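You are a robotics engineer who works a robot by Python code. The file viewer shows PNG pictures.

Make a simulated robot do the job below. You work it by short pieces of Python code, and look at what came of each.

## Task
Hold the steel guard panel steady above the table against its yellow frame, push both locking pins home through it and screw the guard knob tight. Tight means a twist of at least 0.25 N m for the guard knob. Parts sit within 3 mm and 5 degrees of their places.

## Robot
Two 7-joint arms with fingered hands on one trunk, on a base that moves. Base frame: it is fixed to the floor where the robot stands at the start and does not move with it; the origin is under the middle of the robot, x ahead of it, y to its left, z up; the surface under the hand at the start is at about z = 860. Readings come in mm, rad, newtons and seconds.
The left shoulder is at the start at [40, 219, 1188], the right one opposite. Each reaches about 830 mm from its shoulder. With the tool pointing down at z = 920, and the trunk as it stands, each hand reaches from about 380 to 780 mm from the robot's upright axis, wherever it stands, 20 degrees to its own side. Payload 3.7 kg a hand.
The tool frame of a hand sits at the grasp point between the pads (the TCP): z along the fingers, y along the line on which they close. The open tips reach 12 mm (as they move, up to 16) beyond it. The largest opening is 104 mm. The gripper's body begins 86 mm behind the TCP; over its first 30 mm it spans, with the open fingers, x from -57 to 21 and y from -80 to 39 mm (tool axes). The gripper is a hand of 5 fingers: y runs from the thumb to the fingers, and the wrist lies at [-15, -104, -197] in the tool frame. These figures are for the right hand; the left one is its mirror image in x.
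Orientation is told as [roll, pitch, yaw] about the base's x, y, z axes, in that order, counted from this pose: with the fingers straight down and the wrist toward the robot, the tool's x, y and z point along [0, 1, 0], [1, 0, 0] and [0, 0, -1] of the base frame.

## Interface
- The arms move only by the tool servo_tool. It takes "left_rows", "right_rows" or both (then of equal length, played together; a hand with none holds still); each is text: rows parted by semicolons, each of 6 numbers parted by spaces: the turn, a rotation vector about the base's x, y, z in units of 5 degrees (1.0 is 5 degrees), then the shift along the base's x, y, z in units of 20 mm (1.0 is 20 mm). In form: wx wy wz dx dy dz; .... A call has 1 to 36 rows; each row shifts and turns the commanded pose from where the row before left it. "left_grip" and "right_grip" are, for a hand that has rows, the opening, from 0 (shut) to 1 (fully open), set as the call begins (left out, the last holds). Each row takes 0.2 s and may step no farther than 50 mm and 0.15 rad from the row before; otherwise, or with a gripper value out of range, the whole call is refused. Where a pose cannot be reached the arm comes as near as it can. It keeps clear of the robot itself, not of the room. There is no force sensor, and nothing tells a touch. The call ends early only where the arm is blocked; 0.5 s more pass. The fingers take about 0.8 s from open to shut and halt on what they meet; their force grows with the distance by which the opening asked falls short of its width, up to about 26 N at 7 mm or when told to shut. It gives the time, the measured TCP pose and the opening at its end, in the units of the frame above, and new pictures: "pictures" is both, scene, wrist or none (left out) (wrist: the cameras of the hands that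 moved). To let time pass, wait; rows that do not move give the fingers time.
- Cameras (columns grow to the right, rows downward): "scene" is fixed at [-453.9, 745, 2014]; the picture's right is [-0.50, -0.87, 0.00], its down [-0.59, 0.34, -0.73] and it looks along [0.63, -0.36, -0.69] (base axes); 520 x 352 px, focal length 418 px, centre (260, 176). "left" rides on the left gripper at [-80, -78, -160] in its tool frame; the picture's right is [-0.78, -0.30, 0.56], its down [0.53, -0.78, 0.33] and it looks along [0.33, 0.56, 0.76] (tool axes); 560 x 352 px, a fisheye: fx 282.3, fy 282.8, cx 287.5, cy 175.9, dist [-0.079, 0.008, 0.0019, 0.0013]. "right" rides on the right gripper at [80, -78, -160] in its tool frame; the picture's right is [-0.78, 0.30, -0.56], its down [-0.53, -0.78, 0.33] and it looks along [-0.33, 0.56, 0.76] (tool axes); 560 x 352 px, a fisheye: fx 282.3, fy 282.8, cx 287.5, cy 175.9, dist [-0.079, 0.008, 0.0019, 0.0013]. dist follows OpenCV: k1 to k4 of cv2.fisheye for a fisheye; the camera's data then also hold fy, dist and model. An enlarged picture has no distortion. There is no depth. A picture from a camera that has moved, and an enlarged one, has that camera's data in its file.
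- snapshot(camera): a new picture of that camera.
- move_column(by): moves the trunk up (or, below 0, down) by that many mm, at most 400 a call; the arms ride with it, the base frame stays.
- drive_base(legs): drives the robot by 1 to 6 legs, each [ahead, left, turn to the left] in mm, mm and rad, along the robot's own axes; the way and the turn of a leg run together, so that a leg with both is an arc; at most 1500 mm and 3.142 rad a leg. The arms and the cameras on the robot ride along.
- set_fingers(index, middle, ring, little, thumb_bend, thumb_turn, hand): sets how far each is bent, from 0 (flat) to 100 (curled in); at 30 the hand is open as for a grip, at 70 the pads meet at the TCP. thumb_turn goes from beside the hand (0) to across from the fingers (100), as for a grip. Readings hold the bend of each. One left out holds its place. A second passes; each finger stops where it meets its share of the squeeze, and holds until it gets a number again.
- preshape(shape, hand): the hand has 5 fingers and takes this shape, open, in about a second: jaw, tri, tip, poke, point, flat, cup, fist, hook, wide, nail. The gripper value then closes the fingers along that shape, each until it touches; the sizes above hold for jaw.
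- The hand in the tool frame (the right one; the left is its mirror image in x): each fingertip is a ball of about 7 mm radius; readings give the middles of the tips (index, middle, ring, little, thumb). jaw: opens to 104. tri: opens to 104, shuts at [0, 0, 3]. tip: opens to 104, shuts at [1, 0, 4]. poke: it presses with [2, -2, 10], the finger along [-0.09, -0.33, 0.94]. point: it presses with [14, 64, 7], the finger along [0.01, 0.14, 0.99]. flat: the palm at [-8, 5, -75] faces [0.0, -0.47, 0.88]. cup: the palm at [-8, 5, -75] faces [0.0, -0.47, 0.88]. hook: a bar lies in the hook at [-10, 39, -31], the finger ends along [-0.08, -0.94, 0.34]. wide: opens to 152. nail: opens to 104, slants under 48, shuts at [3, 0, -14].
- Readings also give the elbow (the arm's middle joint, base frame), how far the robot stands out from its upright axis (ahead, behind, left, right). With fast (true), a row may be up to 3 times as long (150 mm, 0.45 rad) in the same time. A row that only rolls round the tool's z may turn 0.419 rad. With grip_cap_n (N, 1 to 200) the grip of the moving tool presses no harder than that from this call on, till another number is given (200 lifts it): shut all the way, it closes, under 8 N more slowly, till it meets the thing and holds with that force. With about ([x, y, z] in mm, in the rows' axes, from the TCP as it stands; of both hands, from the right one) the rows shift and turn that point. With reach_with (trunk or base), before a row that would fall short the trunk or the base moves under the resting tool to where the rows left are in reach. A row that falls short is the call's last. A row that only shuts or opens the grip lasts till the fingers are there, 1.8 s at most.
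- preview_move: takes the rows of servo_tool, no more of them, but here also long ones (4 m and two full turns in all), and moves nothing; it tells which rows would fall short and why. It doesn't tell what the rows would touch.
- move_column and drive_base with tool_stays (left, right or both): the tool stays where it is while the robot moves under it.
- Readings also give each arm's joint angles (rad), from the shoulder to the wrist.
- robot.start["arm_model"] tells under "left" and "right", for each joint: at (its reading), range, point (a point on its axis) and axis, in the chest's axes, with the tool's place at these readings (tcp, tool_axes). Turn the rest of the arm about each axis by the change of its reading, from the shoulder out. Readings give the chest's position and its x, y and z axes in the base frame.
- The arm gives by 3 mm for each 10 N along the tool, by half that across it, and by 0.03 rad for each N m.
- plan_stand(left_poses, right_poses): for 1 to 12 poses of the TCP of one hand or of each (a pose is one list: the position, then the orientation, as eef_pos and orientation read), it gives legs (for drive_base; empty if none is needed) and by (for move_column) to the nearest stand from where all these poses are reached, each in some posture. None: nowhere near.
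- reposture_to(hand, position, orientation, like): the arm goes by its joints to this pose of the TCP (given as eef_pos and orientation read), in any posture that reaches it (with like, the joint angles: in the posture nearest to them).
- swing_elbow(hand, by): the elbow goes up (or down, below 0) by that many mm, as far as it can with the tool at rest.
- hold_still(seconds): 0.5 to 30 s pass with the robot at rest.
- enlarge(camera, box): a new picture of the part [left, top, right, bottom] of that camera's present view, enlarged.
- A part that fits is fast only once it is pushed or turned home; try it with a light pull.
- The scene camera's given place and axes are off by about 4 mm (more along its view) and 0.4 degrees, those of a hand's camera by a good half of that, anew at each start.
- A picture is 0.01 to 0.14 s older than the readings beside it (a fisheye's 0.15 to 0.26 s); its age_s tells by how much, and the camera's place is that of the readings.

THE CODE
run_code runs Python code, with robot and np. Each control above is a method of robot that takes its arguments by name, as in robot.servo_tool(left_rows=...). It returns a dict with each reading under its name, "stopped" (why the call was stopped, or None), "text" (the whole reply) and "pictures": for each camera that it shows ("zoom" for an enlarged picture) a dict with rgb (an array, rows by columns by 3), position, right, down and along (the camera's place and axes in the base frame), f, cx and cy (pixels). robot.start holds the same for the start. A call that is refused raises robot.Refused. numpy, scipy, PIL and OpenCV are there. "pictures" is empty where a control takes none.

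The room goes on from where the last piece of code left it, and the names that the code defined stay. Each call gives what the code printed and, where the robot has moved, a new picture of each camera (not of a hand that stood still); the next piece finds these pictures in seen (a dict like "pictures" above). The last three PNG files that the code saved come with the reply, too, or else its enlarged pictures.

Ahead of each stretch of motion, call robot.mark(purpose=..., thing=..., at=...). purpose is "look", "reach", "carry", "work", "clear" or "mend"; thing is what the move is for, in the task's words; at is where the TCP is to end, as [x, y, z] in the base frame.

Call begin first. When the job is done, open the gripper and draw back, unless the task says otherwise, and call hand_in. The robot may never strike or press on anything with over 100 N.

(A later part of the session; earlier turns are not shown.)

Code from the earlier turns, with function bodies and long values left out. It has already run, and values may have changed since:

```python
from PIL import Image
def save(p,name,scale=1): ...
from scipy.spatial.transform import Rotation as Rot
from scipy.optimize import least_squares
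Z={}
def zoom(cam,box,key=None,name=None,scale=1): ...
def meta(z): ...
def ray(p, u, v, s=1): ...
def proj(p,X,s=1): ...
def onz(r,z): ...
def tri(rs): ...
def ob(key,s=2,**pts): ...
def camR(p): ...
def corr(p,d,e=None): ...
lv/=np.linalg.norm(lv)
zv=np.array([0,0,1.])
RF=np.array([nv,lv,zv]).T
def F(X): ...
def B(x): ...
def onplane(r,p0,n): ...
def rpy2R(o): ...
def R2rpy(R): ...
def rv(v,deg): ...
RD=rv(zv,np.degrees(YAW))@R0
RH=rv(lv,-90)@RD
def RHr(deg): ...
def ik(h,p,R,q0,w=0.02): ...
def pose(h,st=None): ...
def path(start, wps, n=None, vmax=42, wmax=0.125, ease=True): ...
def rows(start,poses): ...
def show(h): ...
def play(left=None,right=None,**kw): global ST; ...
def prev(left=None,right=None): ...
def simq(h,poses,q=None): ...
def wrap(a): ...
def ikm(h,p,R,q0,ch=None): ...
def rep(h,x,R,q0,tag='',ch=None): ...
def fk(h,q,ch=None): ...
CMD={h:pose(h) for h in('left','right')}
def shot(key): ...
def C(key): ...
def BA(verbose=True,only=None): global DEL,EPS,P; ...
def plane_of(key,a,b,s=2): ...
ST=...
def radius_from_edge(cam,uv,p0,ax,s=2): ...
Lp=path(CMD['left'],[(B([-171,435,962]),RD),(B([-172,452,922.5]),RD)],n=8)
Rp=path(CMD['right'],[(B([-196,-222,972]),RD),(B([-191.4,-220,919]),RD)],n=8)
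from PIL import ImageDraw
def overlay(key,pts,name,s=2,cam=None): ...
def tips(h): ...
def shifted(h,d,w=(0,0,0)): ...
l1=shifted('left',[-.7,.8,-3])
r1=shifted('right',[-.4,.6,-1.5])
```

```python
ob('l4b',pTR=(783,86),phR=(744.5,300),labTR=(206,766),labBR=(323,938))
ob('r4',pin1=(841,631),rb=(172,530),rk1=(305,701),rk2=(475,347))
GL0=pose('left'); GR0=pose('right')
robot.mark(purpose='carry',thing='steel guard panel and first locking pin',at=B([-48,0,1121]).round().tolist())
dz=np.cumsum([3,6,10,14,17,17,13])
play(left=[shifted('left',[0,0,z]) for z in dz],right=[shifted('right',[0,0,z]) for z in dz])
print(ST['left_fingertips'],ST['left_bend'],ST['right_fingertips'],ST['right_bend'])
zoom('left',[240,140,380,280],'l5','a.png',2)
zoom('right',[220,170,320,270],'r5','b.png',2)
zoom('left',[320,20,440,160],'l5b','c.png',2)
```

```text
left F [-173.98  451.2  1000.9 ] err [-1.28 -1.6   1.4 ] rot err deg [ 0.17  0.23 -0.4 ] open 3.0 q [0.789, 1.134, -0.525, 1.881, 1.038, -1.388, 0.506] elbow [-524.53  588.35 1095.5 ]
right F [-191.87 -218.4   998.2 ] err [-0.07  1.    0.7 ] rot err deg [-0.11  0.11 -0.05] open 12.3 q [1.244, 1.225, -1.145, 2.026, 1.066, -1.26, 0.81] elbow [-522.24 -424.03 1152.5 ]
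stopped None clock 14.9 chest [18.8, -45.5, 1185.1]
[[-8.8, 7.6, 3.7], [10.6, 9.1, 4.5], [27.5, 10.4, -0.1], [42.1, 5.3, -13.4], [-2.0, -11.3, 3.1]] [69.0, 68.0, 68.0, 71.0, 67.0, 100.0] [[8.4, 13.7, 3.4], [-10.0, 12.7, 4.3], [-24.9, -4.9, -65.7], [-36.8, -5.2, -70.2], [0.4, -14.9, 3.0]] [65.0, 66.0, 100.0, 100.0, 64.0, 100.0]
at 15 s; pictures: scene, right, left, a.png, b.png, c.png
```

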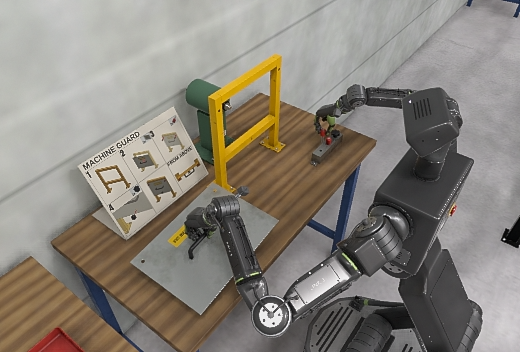

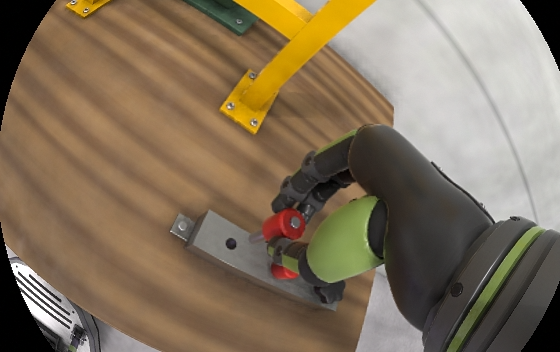

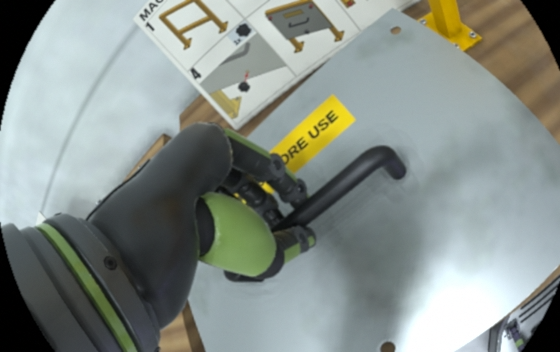

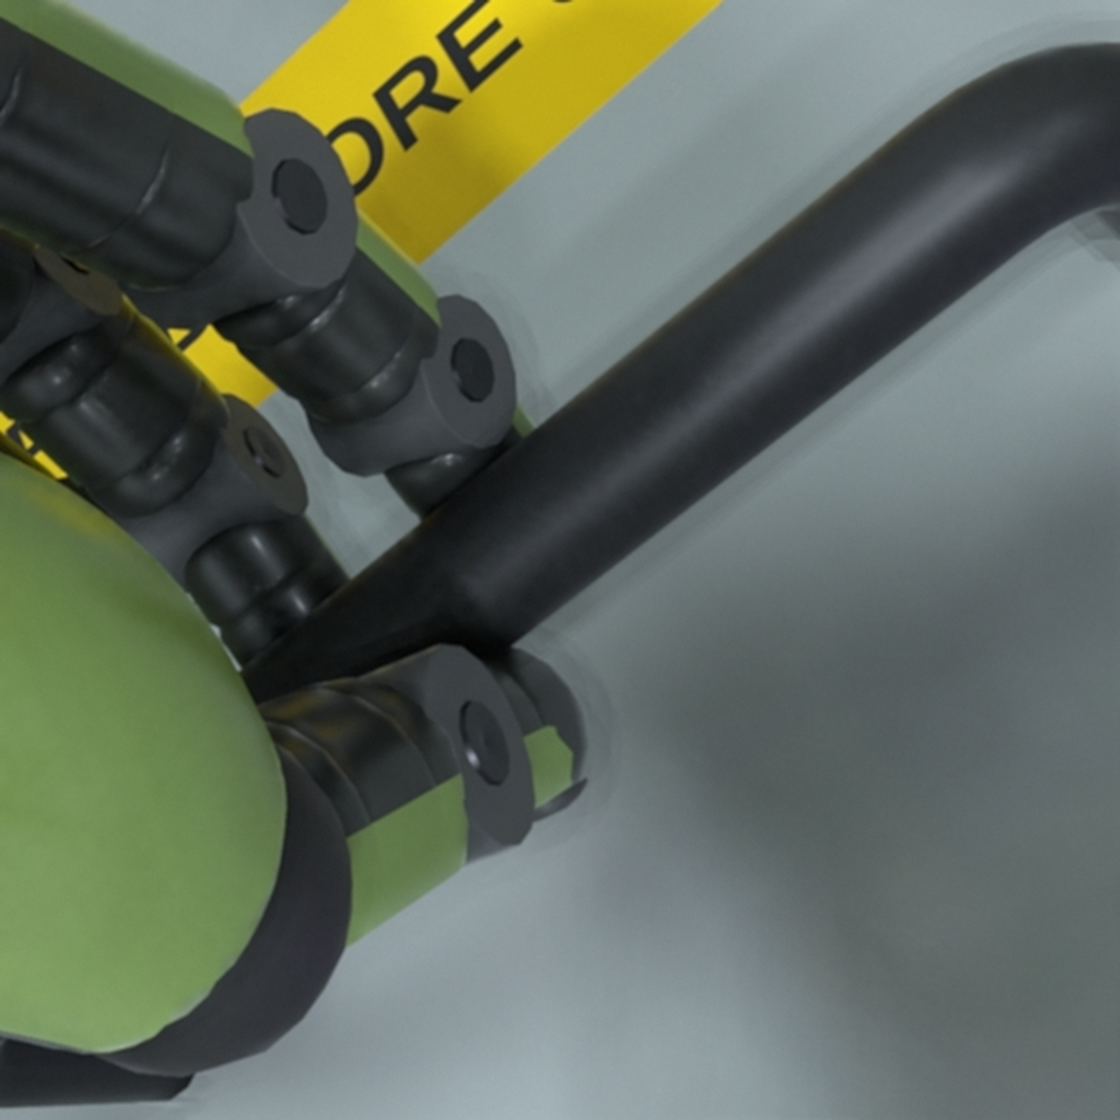

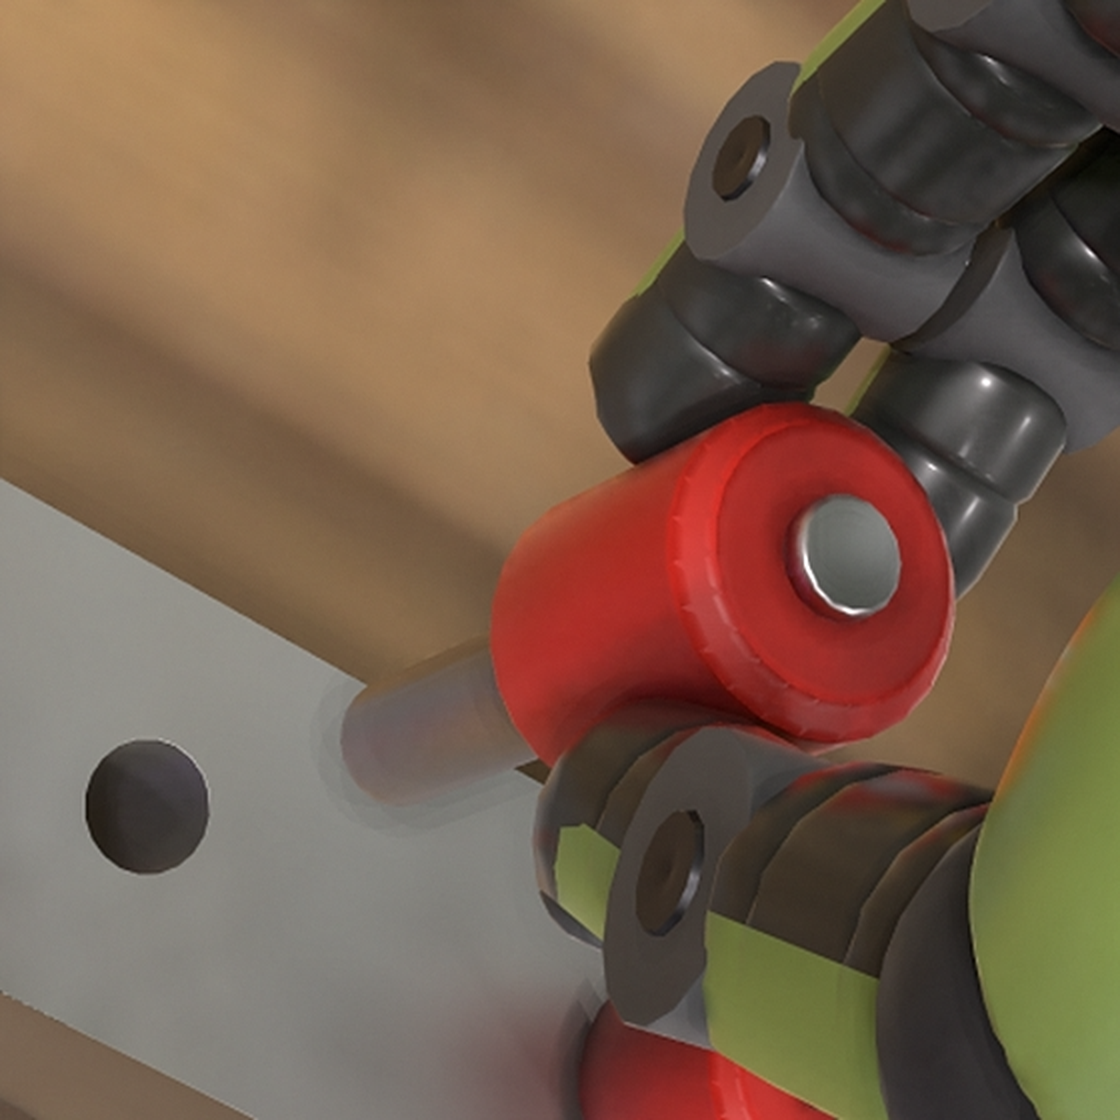

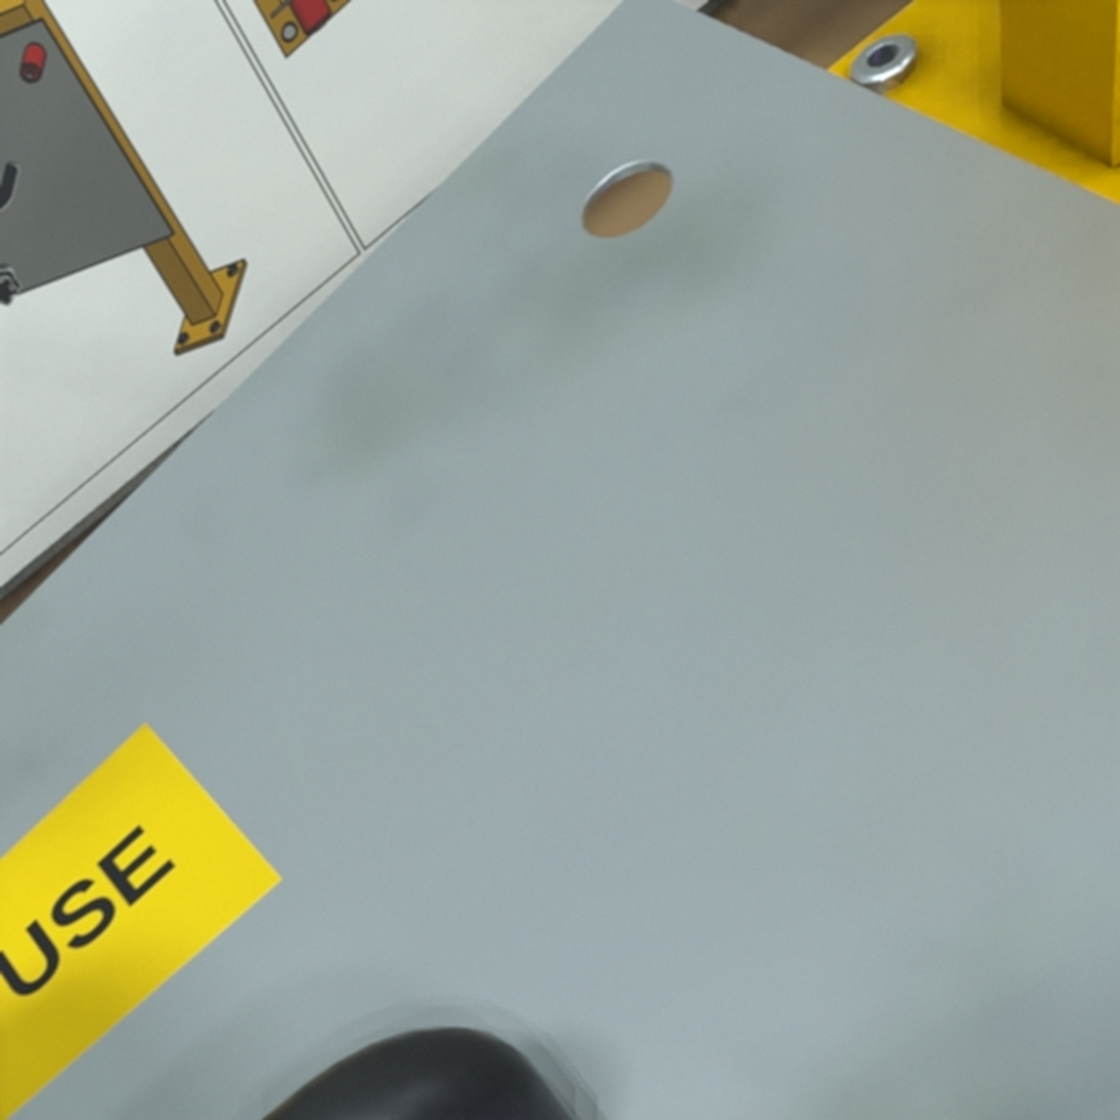

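```python
BA(only=['pTR','phR','labTR','labBR','pin1','hK','hR'])
zp=P['labBR'][2]
for n,(u,v) in dict(TL=(188,408),TR=(599,44),BL=(518,663),hL=(249,404.5),hR=(608,80.5),hK=(695,401.5)).items():
    print(n,F(onz(ray(C('s_panel'),u+.5,v+.5,2),zp)))
for uv in [(117,381),(212,448),(458,71),(551,131)]: print(F(onz(ray(C('s1_handle'),*uv,2),zp)))
zoom('scene',[125,180,285,320],'s5','a.png',2)
zoom('left',[350,300,430,352],'l5k','b.png',2)
```

```text
[[-2.79  0.18  7.25  0.21 -0.22 -0.32]
 [-0.44  1.27 -1.59  0.23  0.1   0.08]
 [-1.45 -0.05 -0.51  0.04 -0.16  0.  ]]
l [-0.34 -0.17 -0.1 ] [-0.03  0.02 -0.  ]
l [0.18 0.45 0.46] [ 0.06 -0.07  0.02]
l [-0.02 -0.27 -0.29] [-0.02  0.04 -0.03]
r [ 0.13  0.44 -0.79] [0.07 0.03 0.  ]
r [-0.02 -0.03  0.51] [-0.01 -0.06  0.02]
r [-0.3  -0.24  0.13] [-0.02  0.04 -0.02]
r [-0.01 -0.02 -0.26] [ 0.02  0.01 -0.01]
r [ 0.34 -0.09  0.25] [-0.03 -0.04  0.01]
rms 0.3234050490922711 [('r_frame', 'tip', array([-0.8,  1.3])), ('r_panel', 'topRj', array([ 0.3, -1.3]))]
hK [  -2.09    1.41 1011.64]
hR [  -3.13 -168.31 1232.28]
labBR [-112.61  376.3   883.98]
labTR [-72.86 376.41 884.08]
pTR [-32.24 256.85 882.8 ]
phR [-61.41 281.32 882.51]
pin1 [-192.32 -218.45  928.79]
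TL [-34.39 646.01 883.98]
TR [-33.22 258.82 883.98]
BL [-313.44  645.52  883.98]
hL [-62.77 621.4  883.98]
hR [-62.12 281.85 883.98]
hK [-283.4   452.1   883.98]
[-72.33 526.67 883.98]
[-112.37  526.66  883.98]
[-72.04 376.13 883.98]
[-112.23  376.45  883.98]
at 15 s; pictures: a.png, b.png
```

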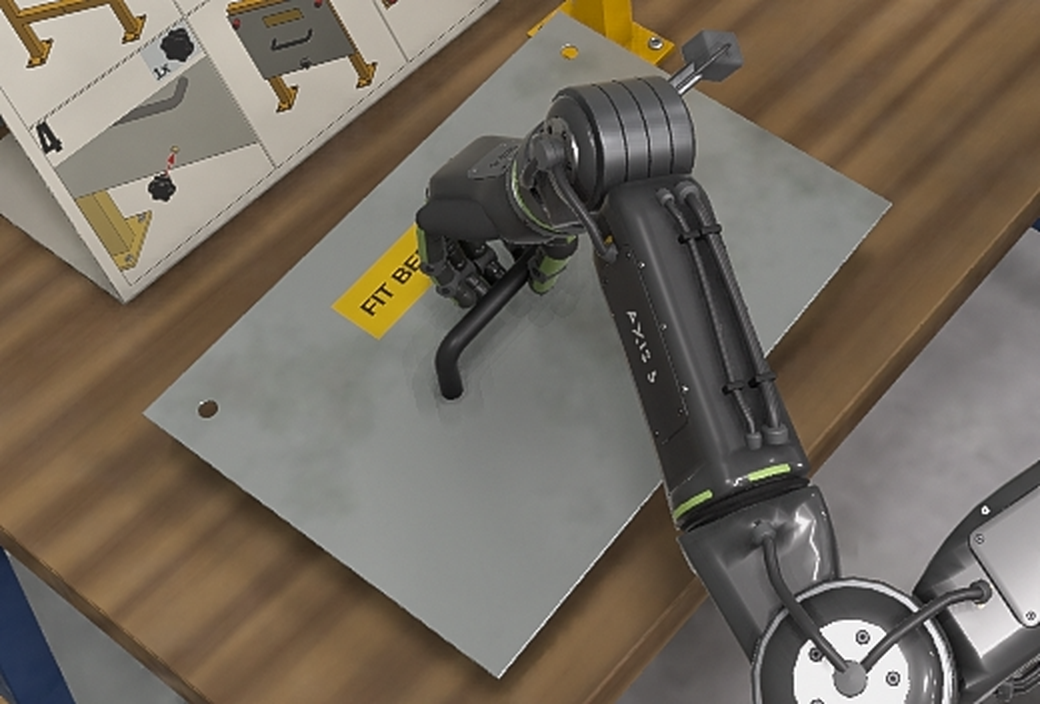

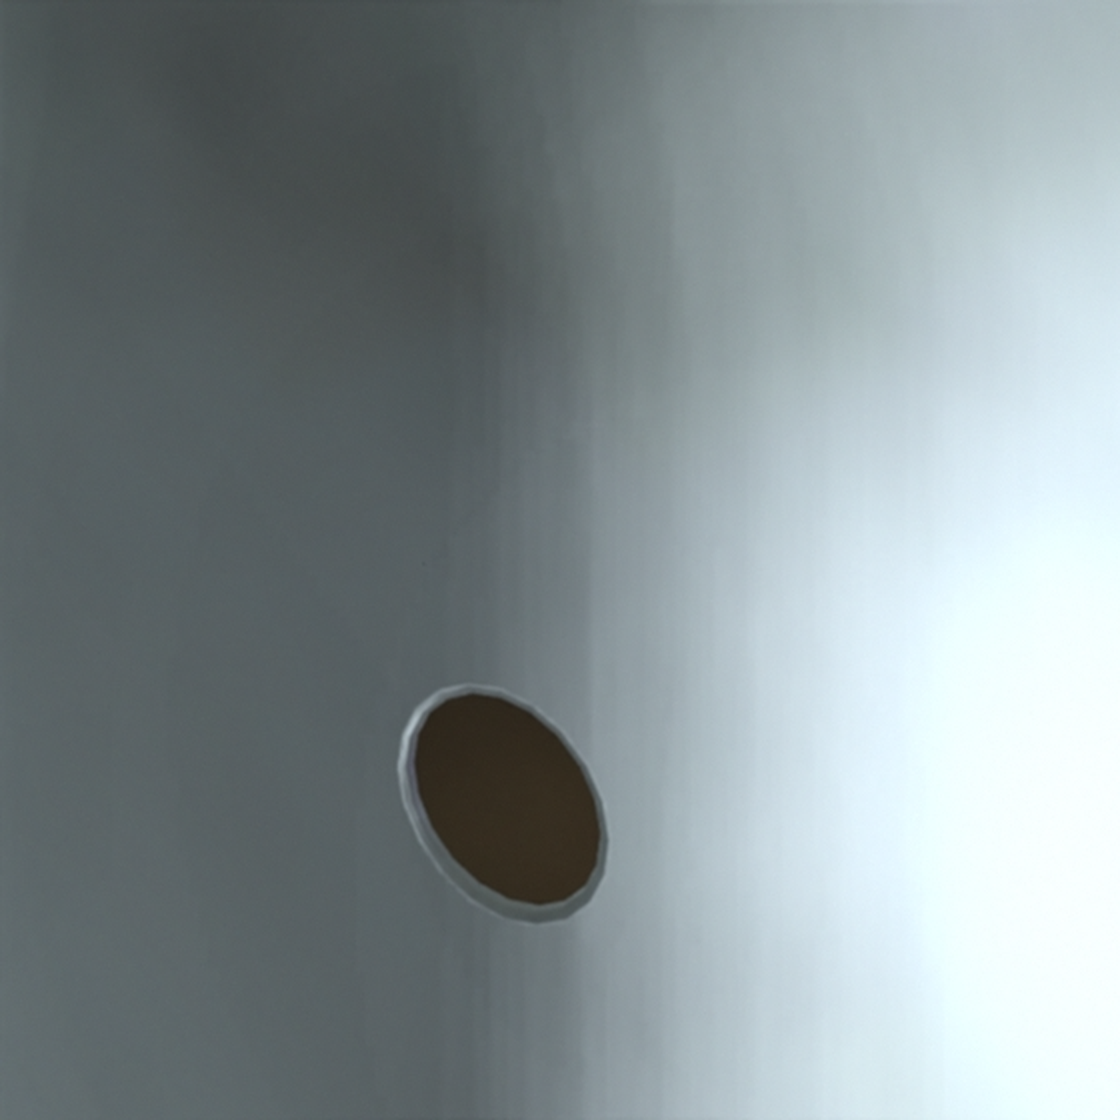

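```python
PM=dict(TL=(0,194,140),TR=(0,-194,140),BL=(0,194,-140),BR=(0,-194,-140),hL=(0,170,110.7),hR=(0,-170,110.7),hK=(0,0,-110.7),labTR=(0,-75.2,100.5),labBR=(0,-75.2,60.5),labTL=(0,75.2,100.5),labBL=(0,75.2,60.5))
PM={k:np.array(v,float) for k,v in PM.items()}
def fitpanel(obs,p0,Rp0,verbose=True):
    # obs: (key,name,u,v) at scale 2
    cs={k:C(k) for k in {o[0] for o in obs}}
    def res(x):
        R=Rot.from_rotvec(x[3:]).as_matrix()@Rp0
        return np.concatenate([proj(cs[k],p0+x[:3]+R@PM[n],2)-[u+.5,v+.5] for k,n,u,v in obs])
    s=least_squares(res,np.zeros(6),x_scale=[1,1,1,.01,.01,.01])
    p=p0+s.x[:3];R=Rot.from_rotvec(s.x[3:]).as_matrix()@Rp0
    if verbose:
        print('res',s.fun.round(1))
        tp,tR=pose('left')
        print('centre F',F(p),'rot vs upright (n,l,z) deg',np.degrees(Rot.from_matrix(RF.T@R).as_rotvec()))
        print('bar centre in tool',tR.T@(p+R@[-44.5,0,0]-tp),'rot in hand (n,l,z of panel)',np.degrees(Rot.from_matrix((tR@RH.T@RF).T@R).as_rotvec()))
    return p,R
def guess(): 
    tp,tR=pose('left'); return tp+tR@[0,0,37],tR@RH.T@RF
pp,pR=fitpanel([('s5','TL',143,413),('s5','hL',207,408),('s5','BL',499,678),('s5','BR',892,204),('s5','hR',569,50),('s5','labBL',377,339),('s5','labTL',332,306),('l5b','hR',627,198),('l5b','labTR',146,722),('l5b','labBR',283,879),('l5k','hK',503,803)],*guess())
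```

```text
res [ -2.8   4.1  -0.6   5.   21.5  -3.7  -9.4   4.8 -15.   10.6   0.5   4.3  -4.9   5.5  10.6  -1.1  -4.9  -8.5   0.3   3.7  -2.8  -0.2]
centre F [-172.28  447.25  963.51] rot vs upright (n,l,z) deg [-4.22 84.29  3.08]
bar centre in tool [-3.56 -2.7  -6.89] rot in hand (n,l,z of panel) [-5.12 -5.88 -0.89]
at 15 s; pictures: none, as the robot has not moved
```

```python
s=robot.snapshot(camera='left'); print(s['text'])
zoom('scene',[125,180,285,320],'s6','a.png',2)
zoom('left',[320,10,440,150],'l6b','b.png',2)
zoom('left',[240,140,380,280],'l6','c.png',2)
```

```text
taken
at 15 s; pictures: a.png, b.png, c.png
```

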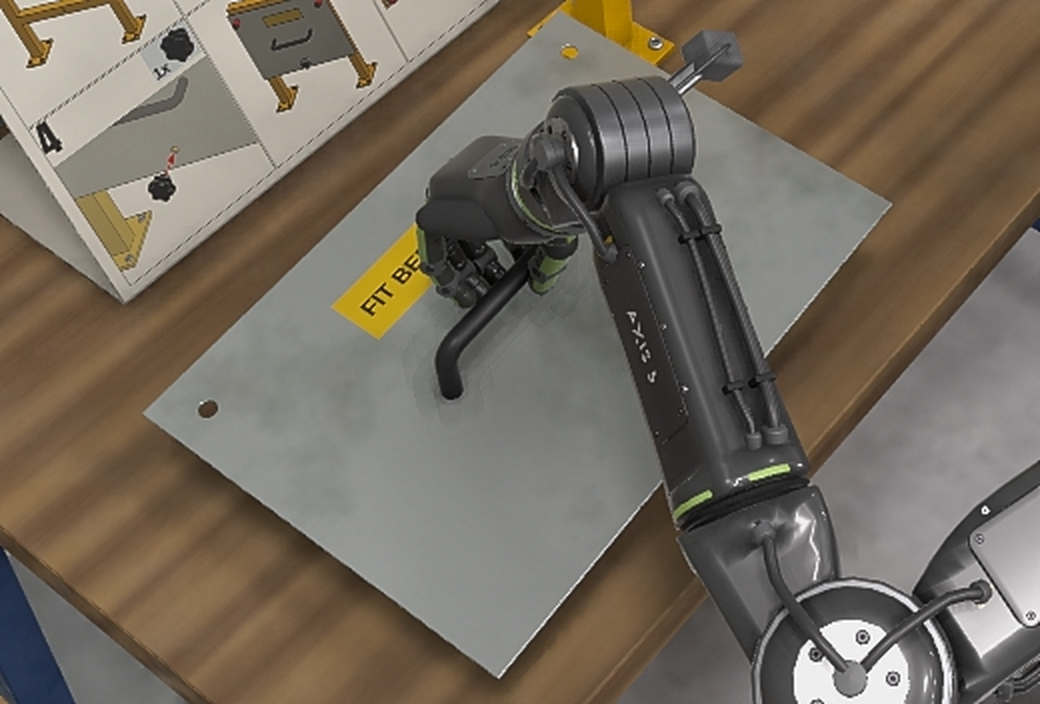

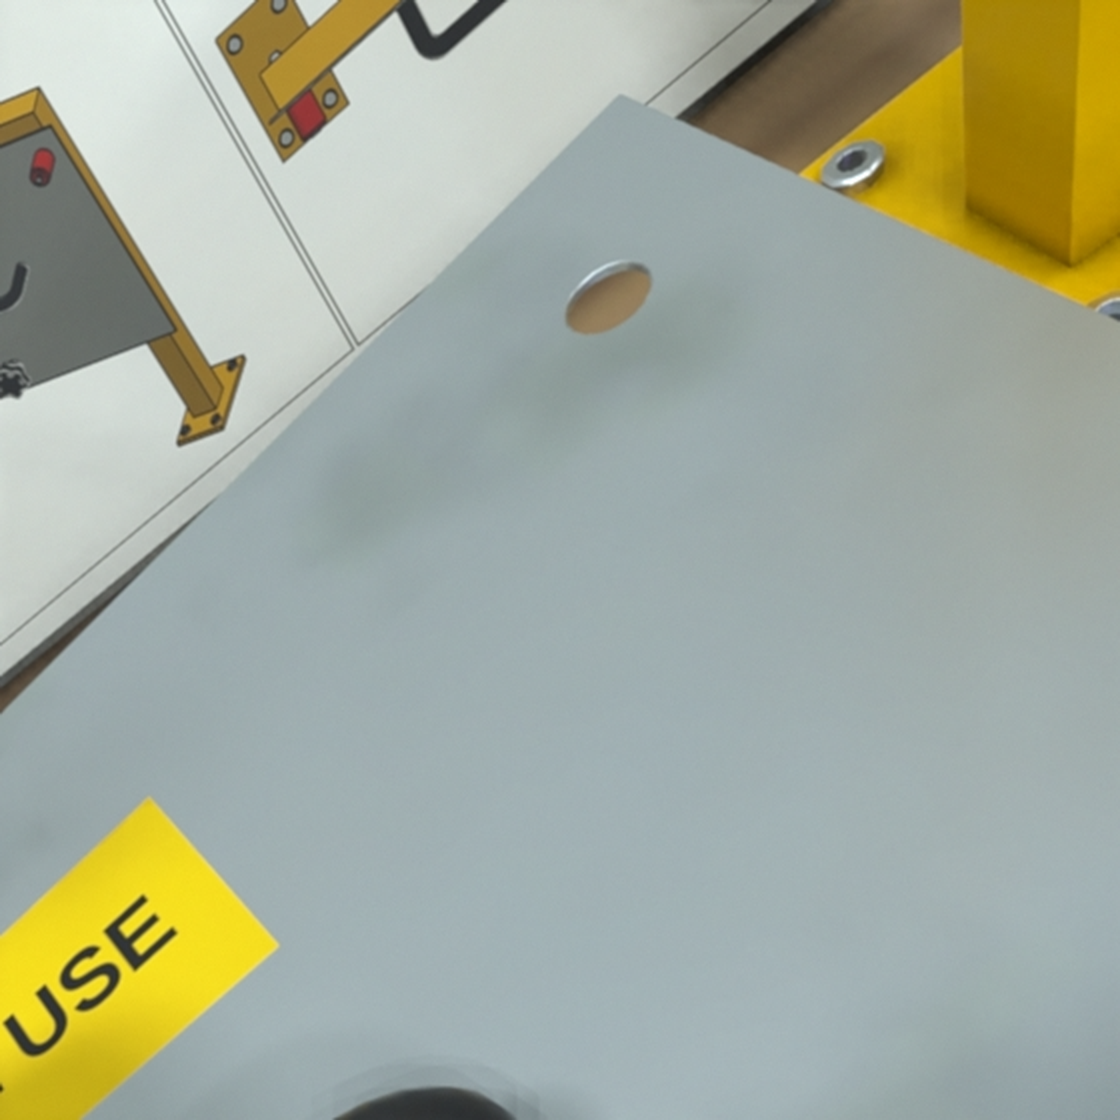

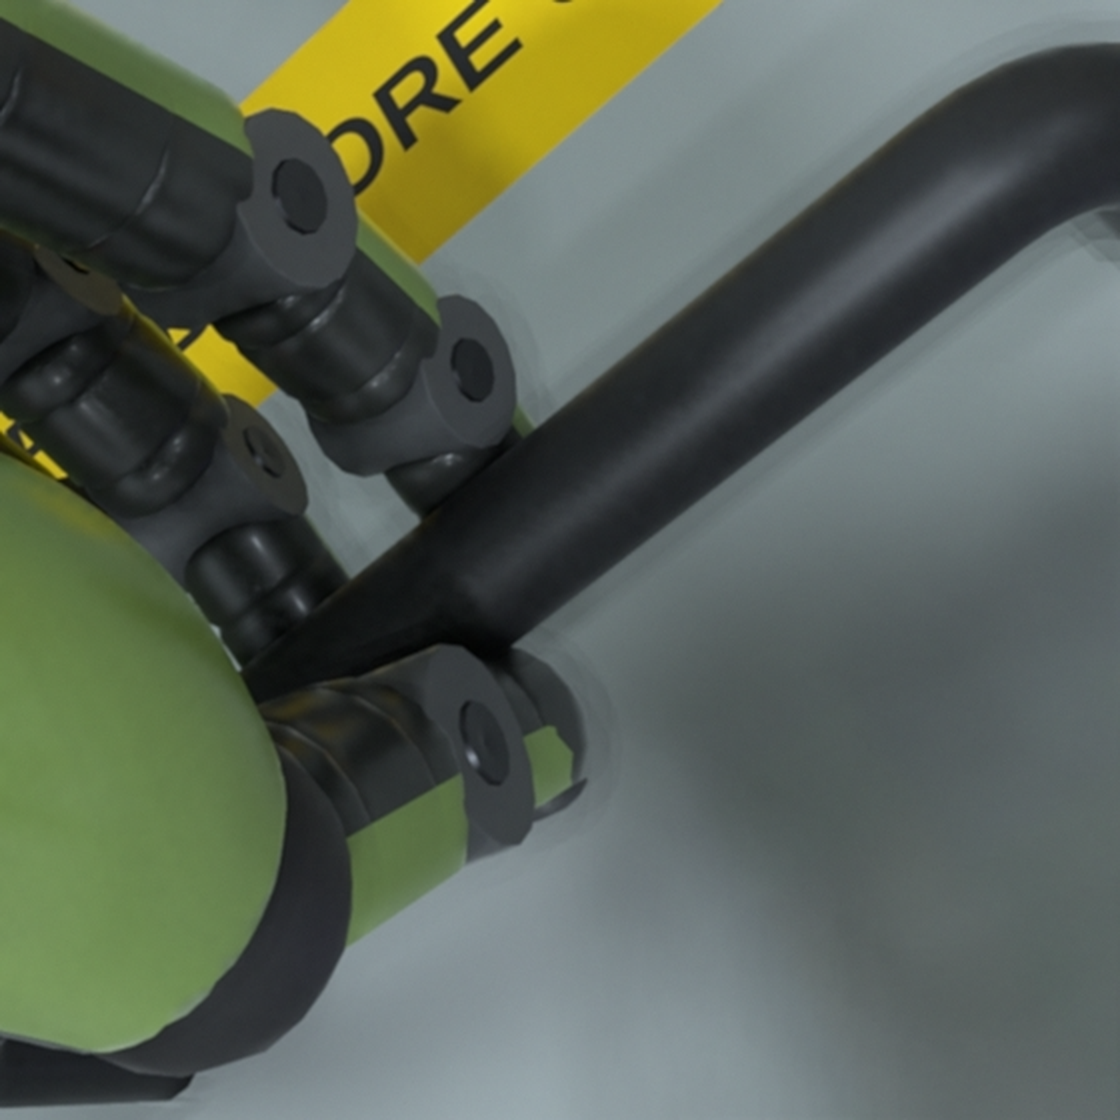

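```python
so=[('s5','TL',143,413),('s5','hL',207,408),('s5','BL',499,678),('s5','BR',892,204),('s5','hR',569,50),('s5','labBL',377,339),('s5','labTL',332,306)]
lo=[('l6b','hR',608,296),('l6b','TR',621,94),('l6b','labTR',150,796),('l6b','labBR',280,944),('l5k','hK',503,803)]
fitpanel(so,*guess()); fitpanel(lo,*guess());
print(meta(Z['l5k']),meta(Z['l6b']))
```

```text
res [ 0.4 -1.2  0.3  0.4  0.1 -0.   0.1 -0.2  0.2 -0.   0.8  0.4 -1.8  0.7]
centre F [-171.48  445.86  964.91] rot vs upright (n,l,z) deg [-4.91 85.91 -2.57]
bar centre in tool [-1.64 -0.68 -8.25] rot in hand (n,l,z of panel) [-1.9  -4.27 -4.97]
res [ 0.8  0.1 -2.   0.   0.6 -2.1  1.3  1.4 -0.3  0.1]
centre F [-171.26  446.39  962.6 ] rot vs upright (n,l,z) deg [-6.12 87.23  1.88]
bar centre in tool [-2.77  0.54 -6.11] rot in hand (n,l,z of panel) [-5.52 -2.92 -2.89]
{'position': array([ 300.8,  382.1, 1160.7]), 'right': array([ 0.03, -0.83, -0.56]), 'down': array([-0.93,  0.19, -0.33]), 'along': array([ 0.38,  0.52, -0.76]), 'f': 1210.4, 'cx': -298.8, 'cy': -545.8, 'age_s': 0.207} {'position': array([ 300.8,  382.1, 1160.7]), 'right': array([ 0.03, -0.83, -0.56]), 'down': array([-0.93,  0.19, -0.33]), 'along': array([ 0.38,  0.52, -0.76]), 'f': 769.0, 'cx': -55.3, 'cy': 630.8, 'age_s': 0.207}
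at 15 s; pictures: none, as the robot has not moved
```

```python
ST=robot.hold_still(seconds=1.0); show('left'); print(ST['clock'],ST['left_fingertips'],ST['left_bend'])
zoom('scene',[125,180,285,320],'s7','a.png',2)
zoom('left',[320,10,440,150],'l7b','b.png',2)
zoom('left',[240,140,380,280],'l7','c.png',2)
```

```text
left F [-173.84  451.03 1000.5 ] err [-1.14 -1.77  1.  ] rot err deg [-0.23  0.23 -0.11] open 3.8 q [0.789, 1.134, -0.525, 1.88, 1.04, -1.388, 0.51] elbow [-524.53  588.35 1095.5 ]
15.9 [[-0.9, 11.6, 4.2], [11.1, 8.0, 4.3], [27.3, 5.8, -0.8], [42.1, 5.3, -13.4], [-2.5, -8.6, 1.9]] [65.0, 69.0, 71.0, 71.0, 67.0, 100.0]
at 16 s; pictures: scene, a.png, b.png, c.png
```

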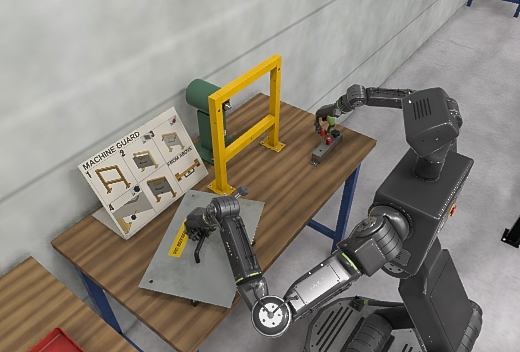

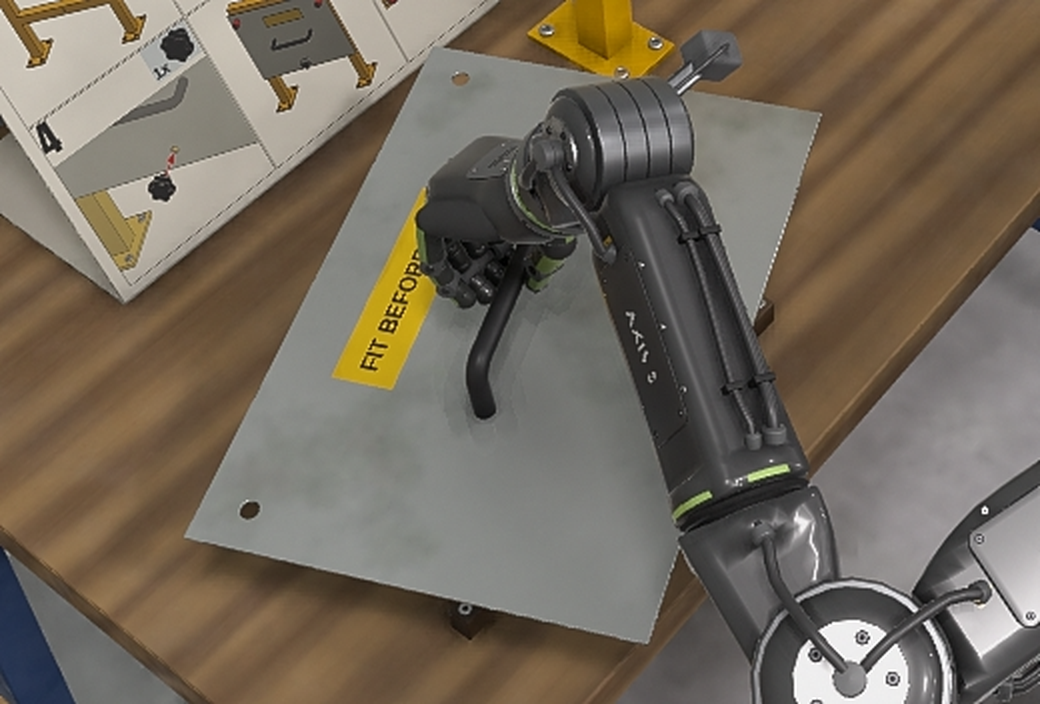

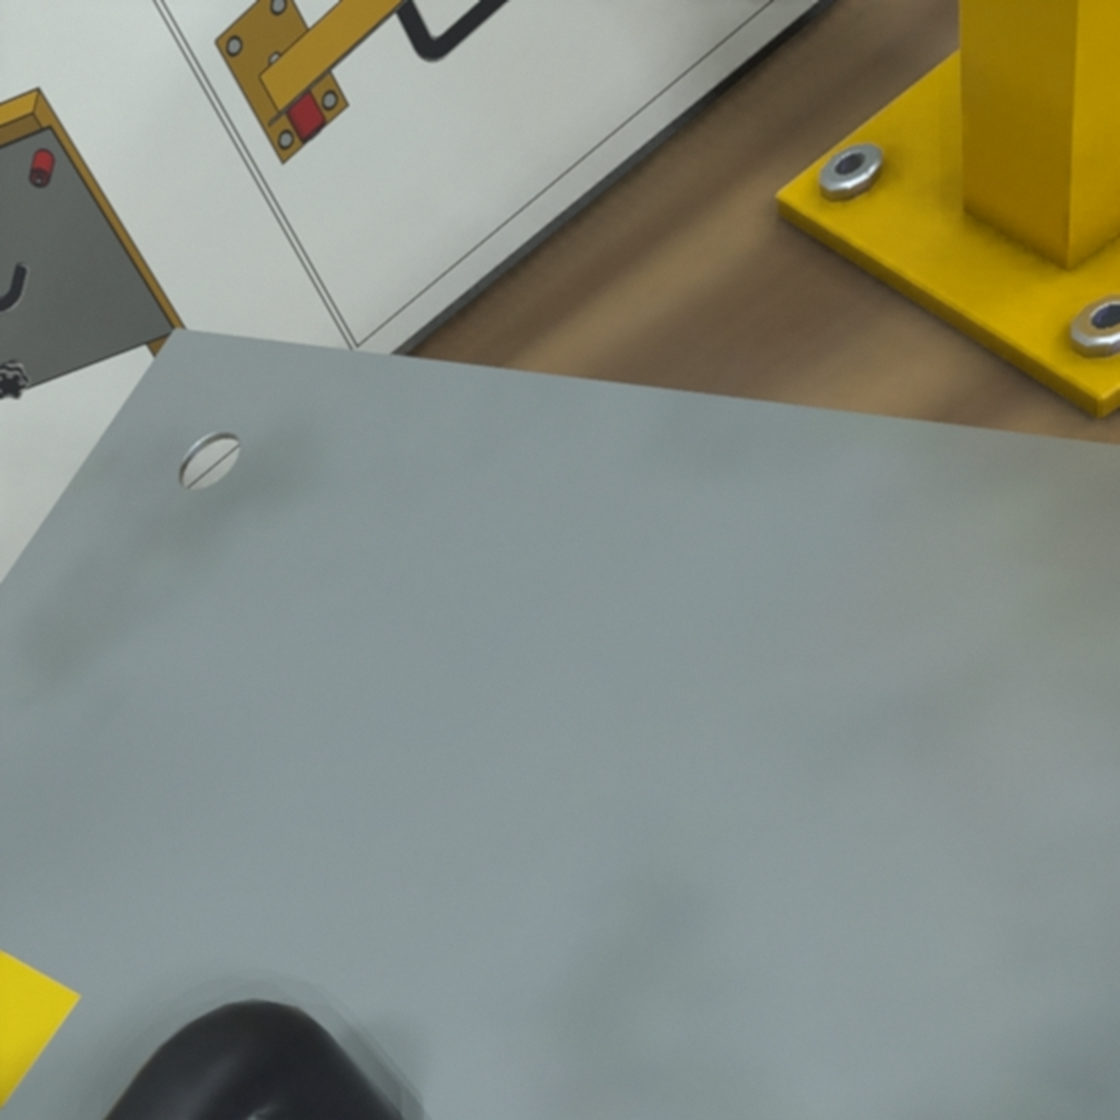

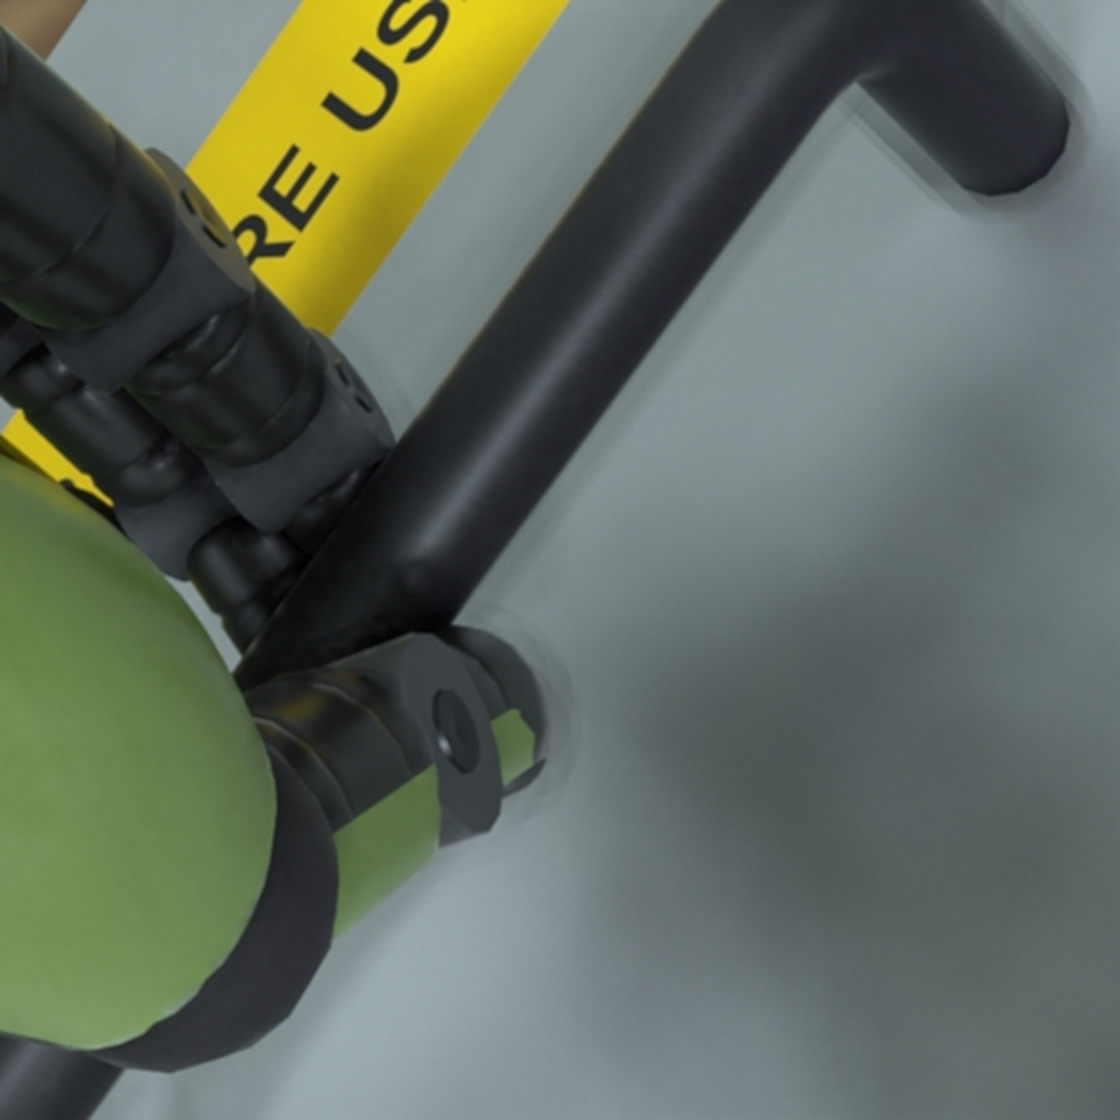

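```python
so=[('s7','TL',185,537),('s7','hL',249,509),('s7','BL',649,643),('s7','BR',821,114),('s7','TR',432,46),('s7','hR',460,78),('s7','labBL',392,389),('s7','labTL',332,378)]
zoom('left',[340,270,450,352],'l7k','b.png',2)
pp,pR=fitpanel(so,*guess())
print(np.degrees(Rot.from_matrix(pR@(rv(lv,90)@RF).T).as_rotvec())@RF)
for uv in [(465,608),(763,303)]: print('batten',F(onz(ray(C('s7'),*uv,2),882)))
zoom('scene',[175,290,235,335],None,'a.png',2)
```

```text
res [ 0.3 -1.3  0.6  0.9  0.  -0.2  0.5 -0.2  0.4 -0.2 -0.6  0.2 -0.1  1.4 -1.1 -0.5]
centre F [-170.84  449.61  963.37] rot vs upright (n,l,z) deg [-20.54  89.41  14.56]
bar centre in tool [ 1.54  2.92 -7.29] rot in hand (n,l,z of panel) [-22.44   0.41  -3.62]
[-3.8   0.69 22.33]
batten [-242.84  594.63  882.  ]
batten [-244.98  307.58  882.  ]
at 16 s; pictures: b.png, a.png
```

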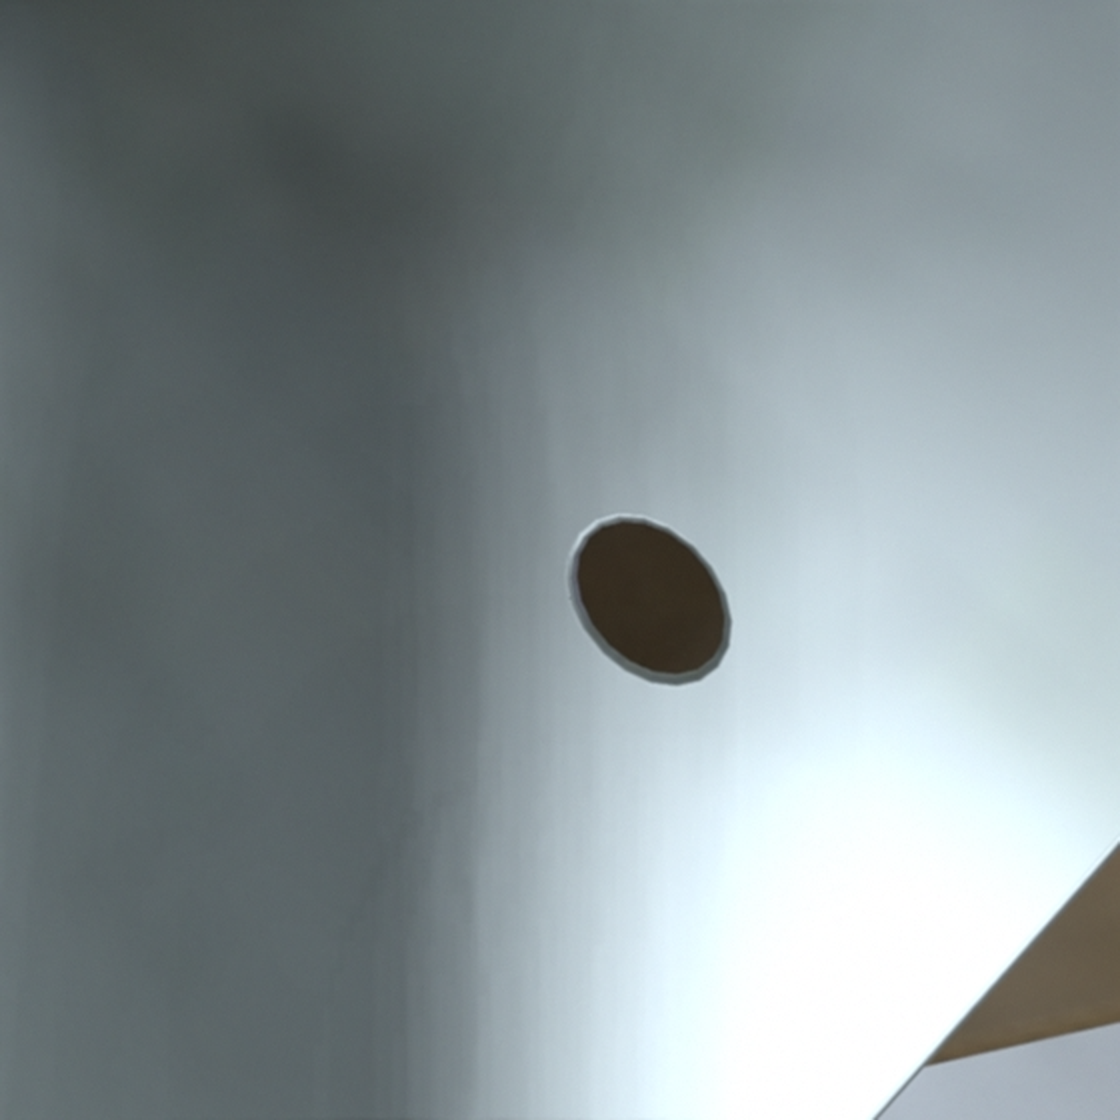

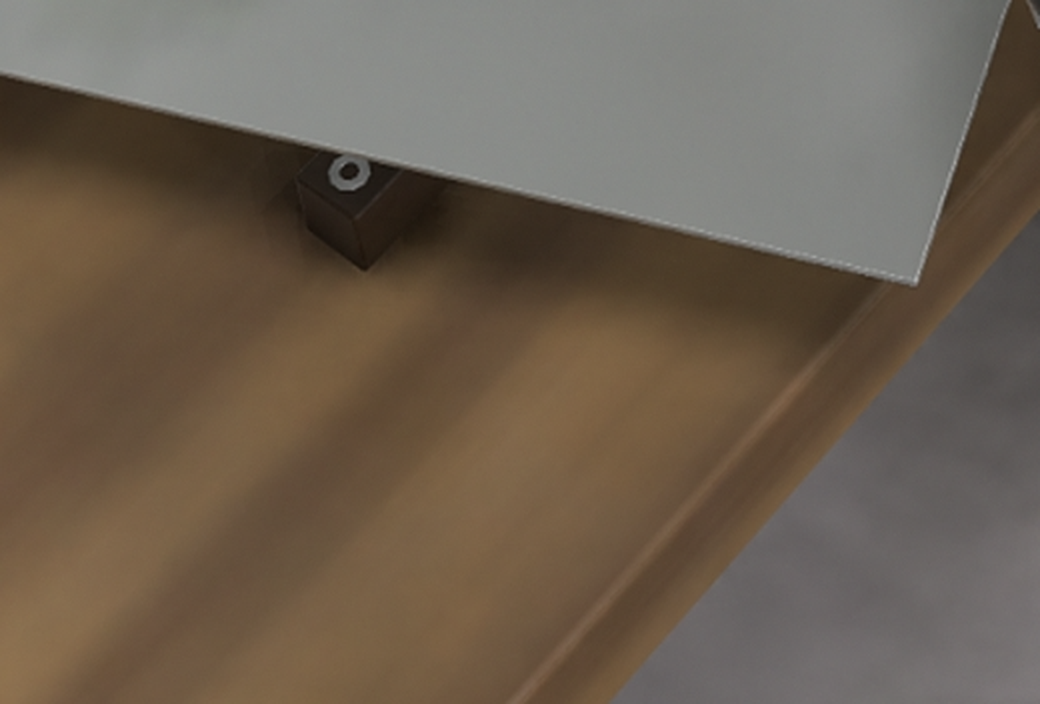

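```python
robot.mark(purpose='mend',thing='steel guard panel',at=B([-172.7,452.8,919.5]).round().tolist())
p0,Rc=CMD['left']
Lp=path(CMD['left'],[(p0+[0,0,-55],rv(zv,-19)@Rc),(p0+[0,0,-81],rv(zv,-21)@Rc)],n=10)
play(left=Lp)
print(ST['left_fingertips'],ST['left_bend'])
zoom('scene',[125,190,285,330],'s8','a.png',2)
```

```text
left F [-173.64  452.25  919.7 ] err [-0.94 -0.55  1.2 ] rot err deg [-0.12  0.17  0.03] open 3.2 q [0.592, 1.136, -0.531, 1.735, 1.227, -1.084, 0.009] elbow [-545.65  589.61 1082.9 ]
stopped None clock 18.3 chest [20.2, -45.3, 1189.0]
[[-1.4, 11.3, 4.5], [11.1, 8.0, 4.3], [27.0, 4.3, -1.3], [42.1, 5.3, -13.4], [-2.6, -8.1, 2.1]] [65.0, 70.0, 71.0, 71.0, 68.0, 100.0]
at 18 s; pictures: scene, left, a.png
```

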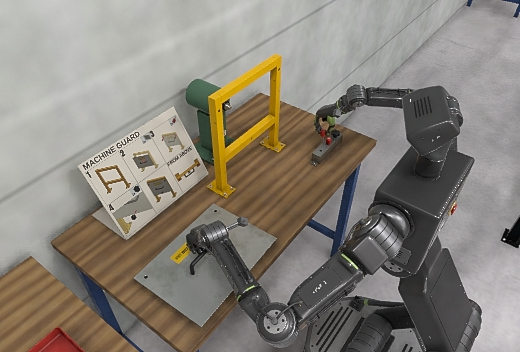

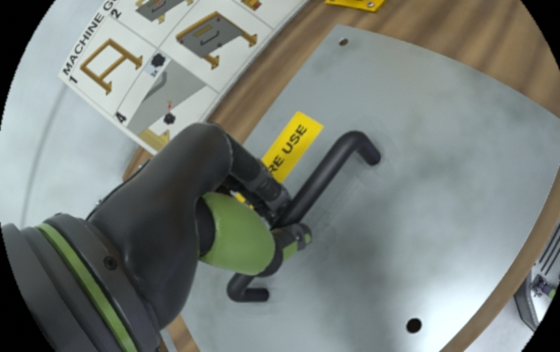

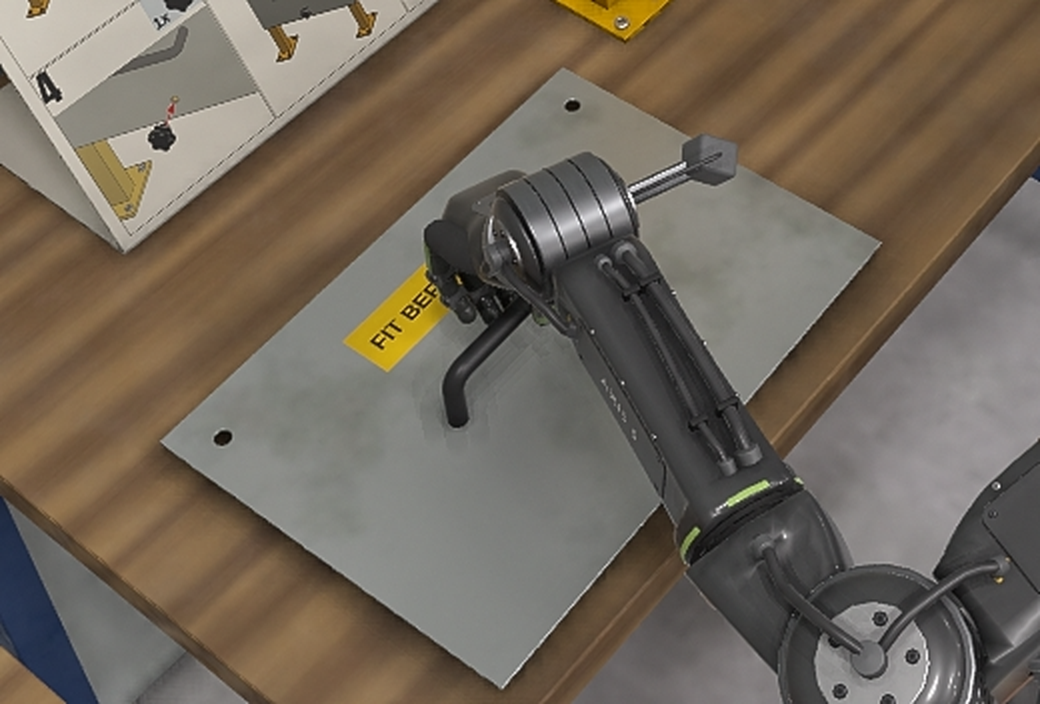

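```python
robot.mark(purpose='mend',thing='steel guard panel handle',at=B([-172,440,950]).round().tolist())
Lp=[CMD['left']]*2+path(CMD['left'],[(B([-172.7,440,955]),RD)],n=5)
play(left=Lp,left_grip=0.9)
ST=robot.preshape(shape='hook',hand='left'); print(ST['left_fingertips'],ST['left_bend'],ST['left_opening'])
zoom('scene',[125,190,285,330],'s9','a.png',2)
zoom('left',[200,90,420,310],'l9','b.png',2)
zoom('scene',[180,215,240,275],'s9b','c.png',2)
```

```text
left F [-175.03  438.91  956.7 ] err [-2.33 -1.09  1.7 ] rot err deg [-0.11  0.06  0.18] open 94.2 q [0.663, 1.1, -0.534, 1.89, 0.934, -1.295, 0.552] elbow [-533.37  583.99 1079.7 ]
stopped None clock 21.7 chest [19.2, -46.9, 1190.4]
[[-8.2, 35.3, -14.5], [10.9, 39.3, -8.1], [27.7, 33.8, -14.5], [48.6, 22.9, -30.2], [-49.2, 50.7, -43.2]] [57.0, 50.0, 55.0, 64.0, 75.0, 15.0] 40.0
at 23 s; pictures: scene, left, a.png, b.png, c.png
```

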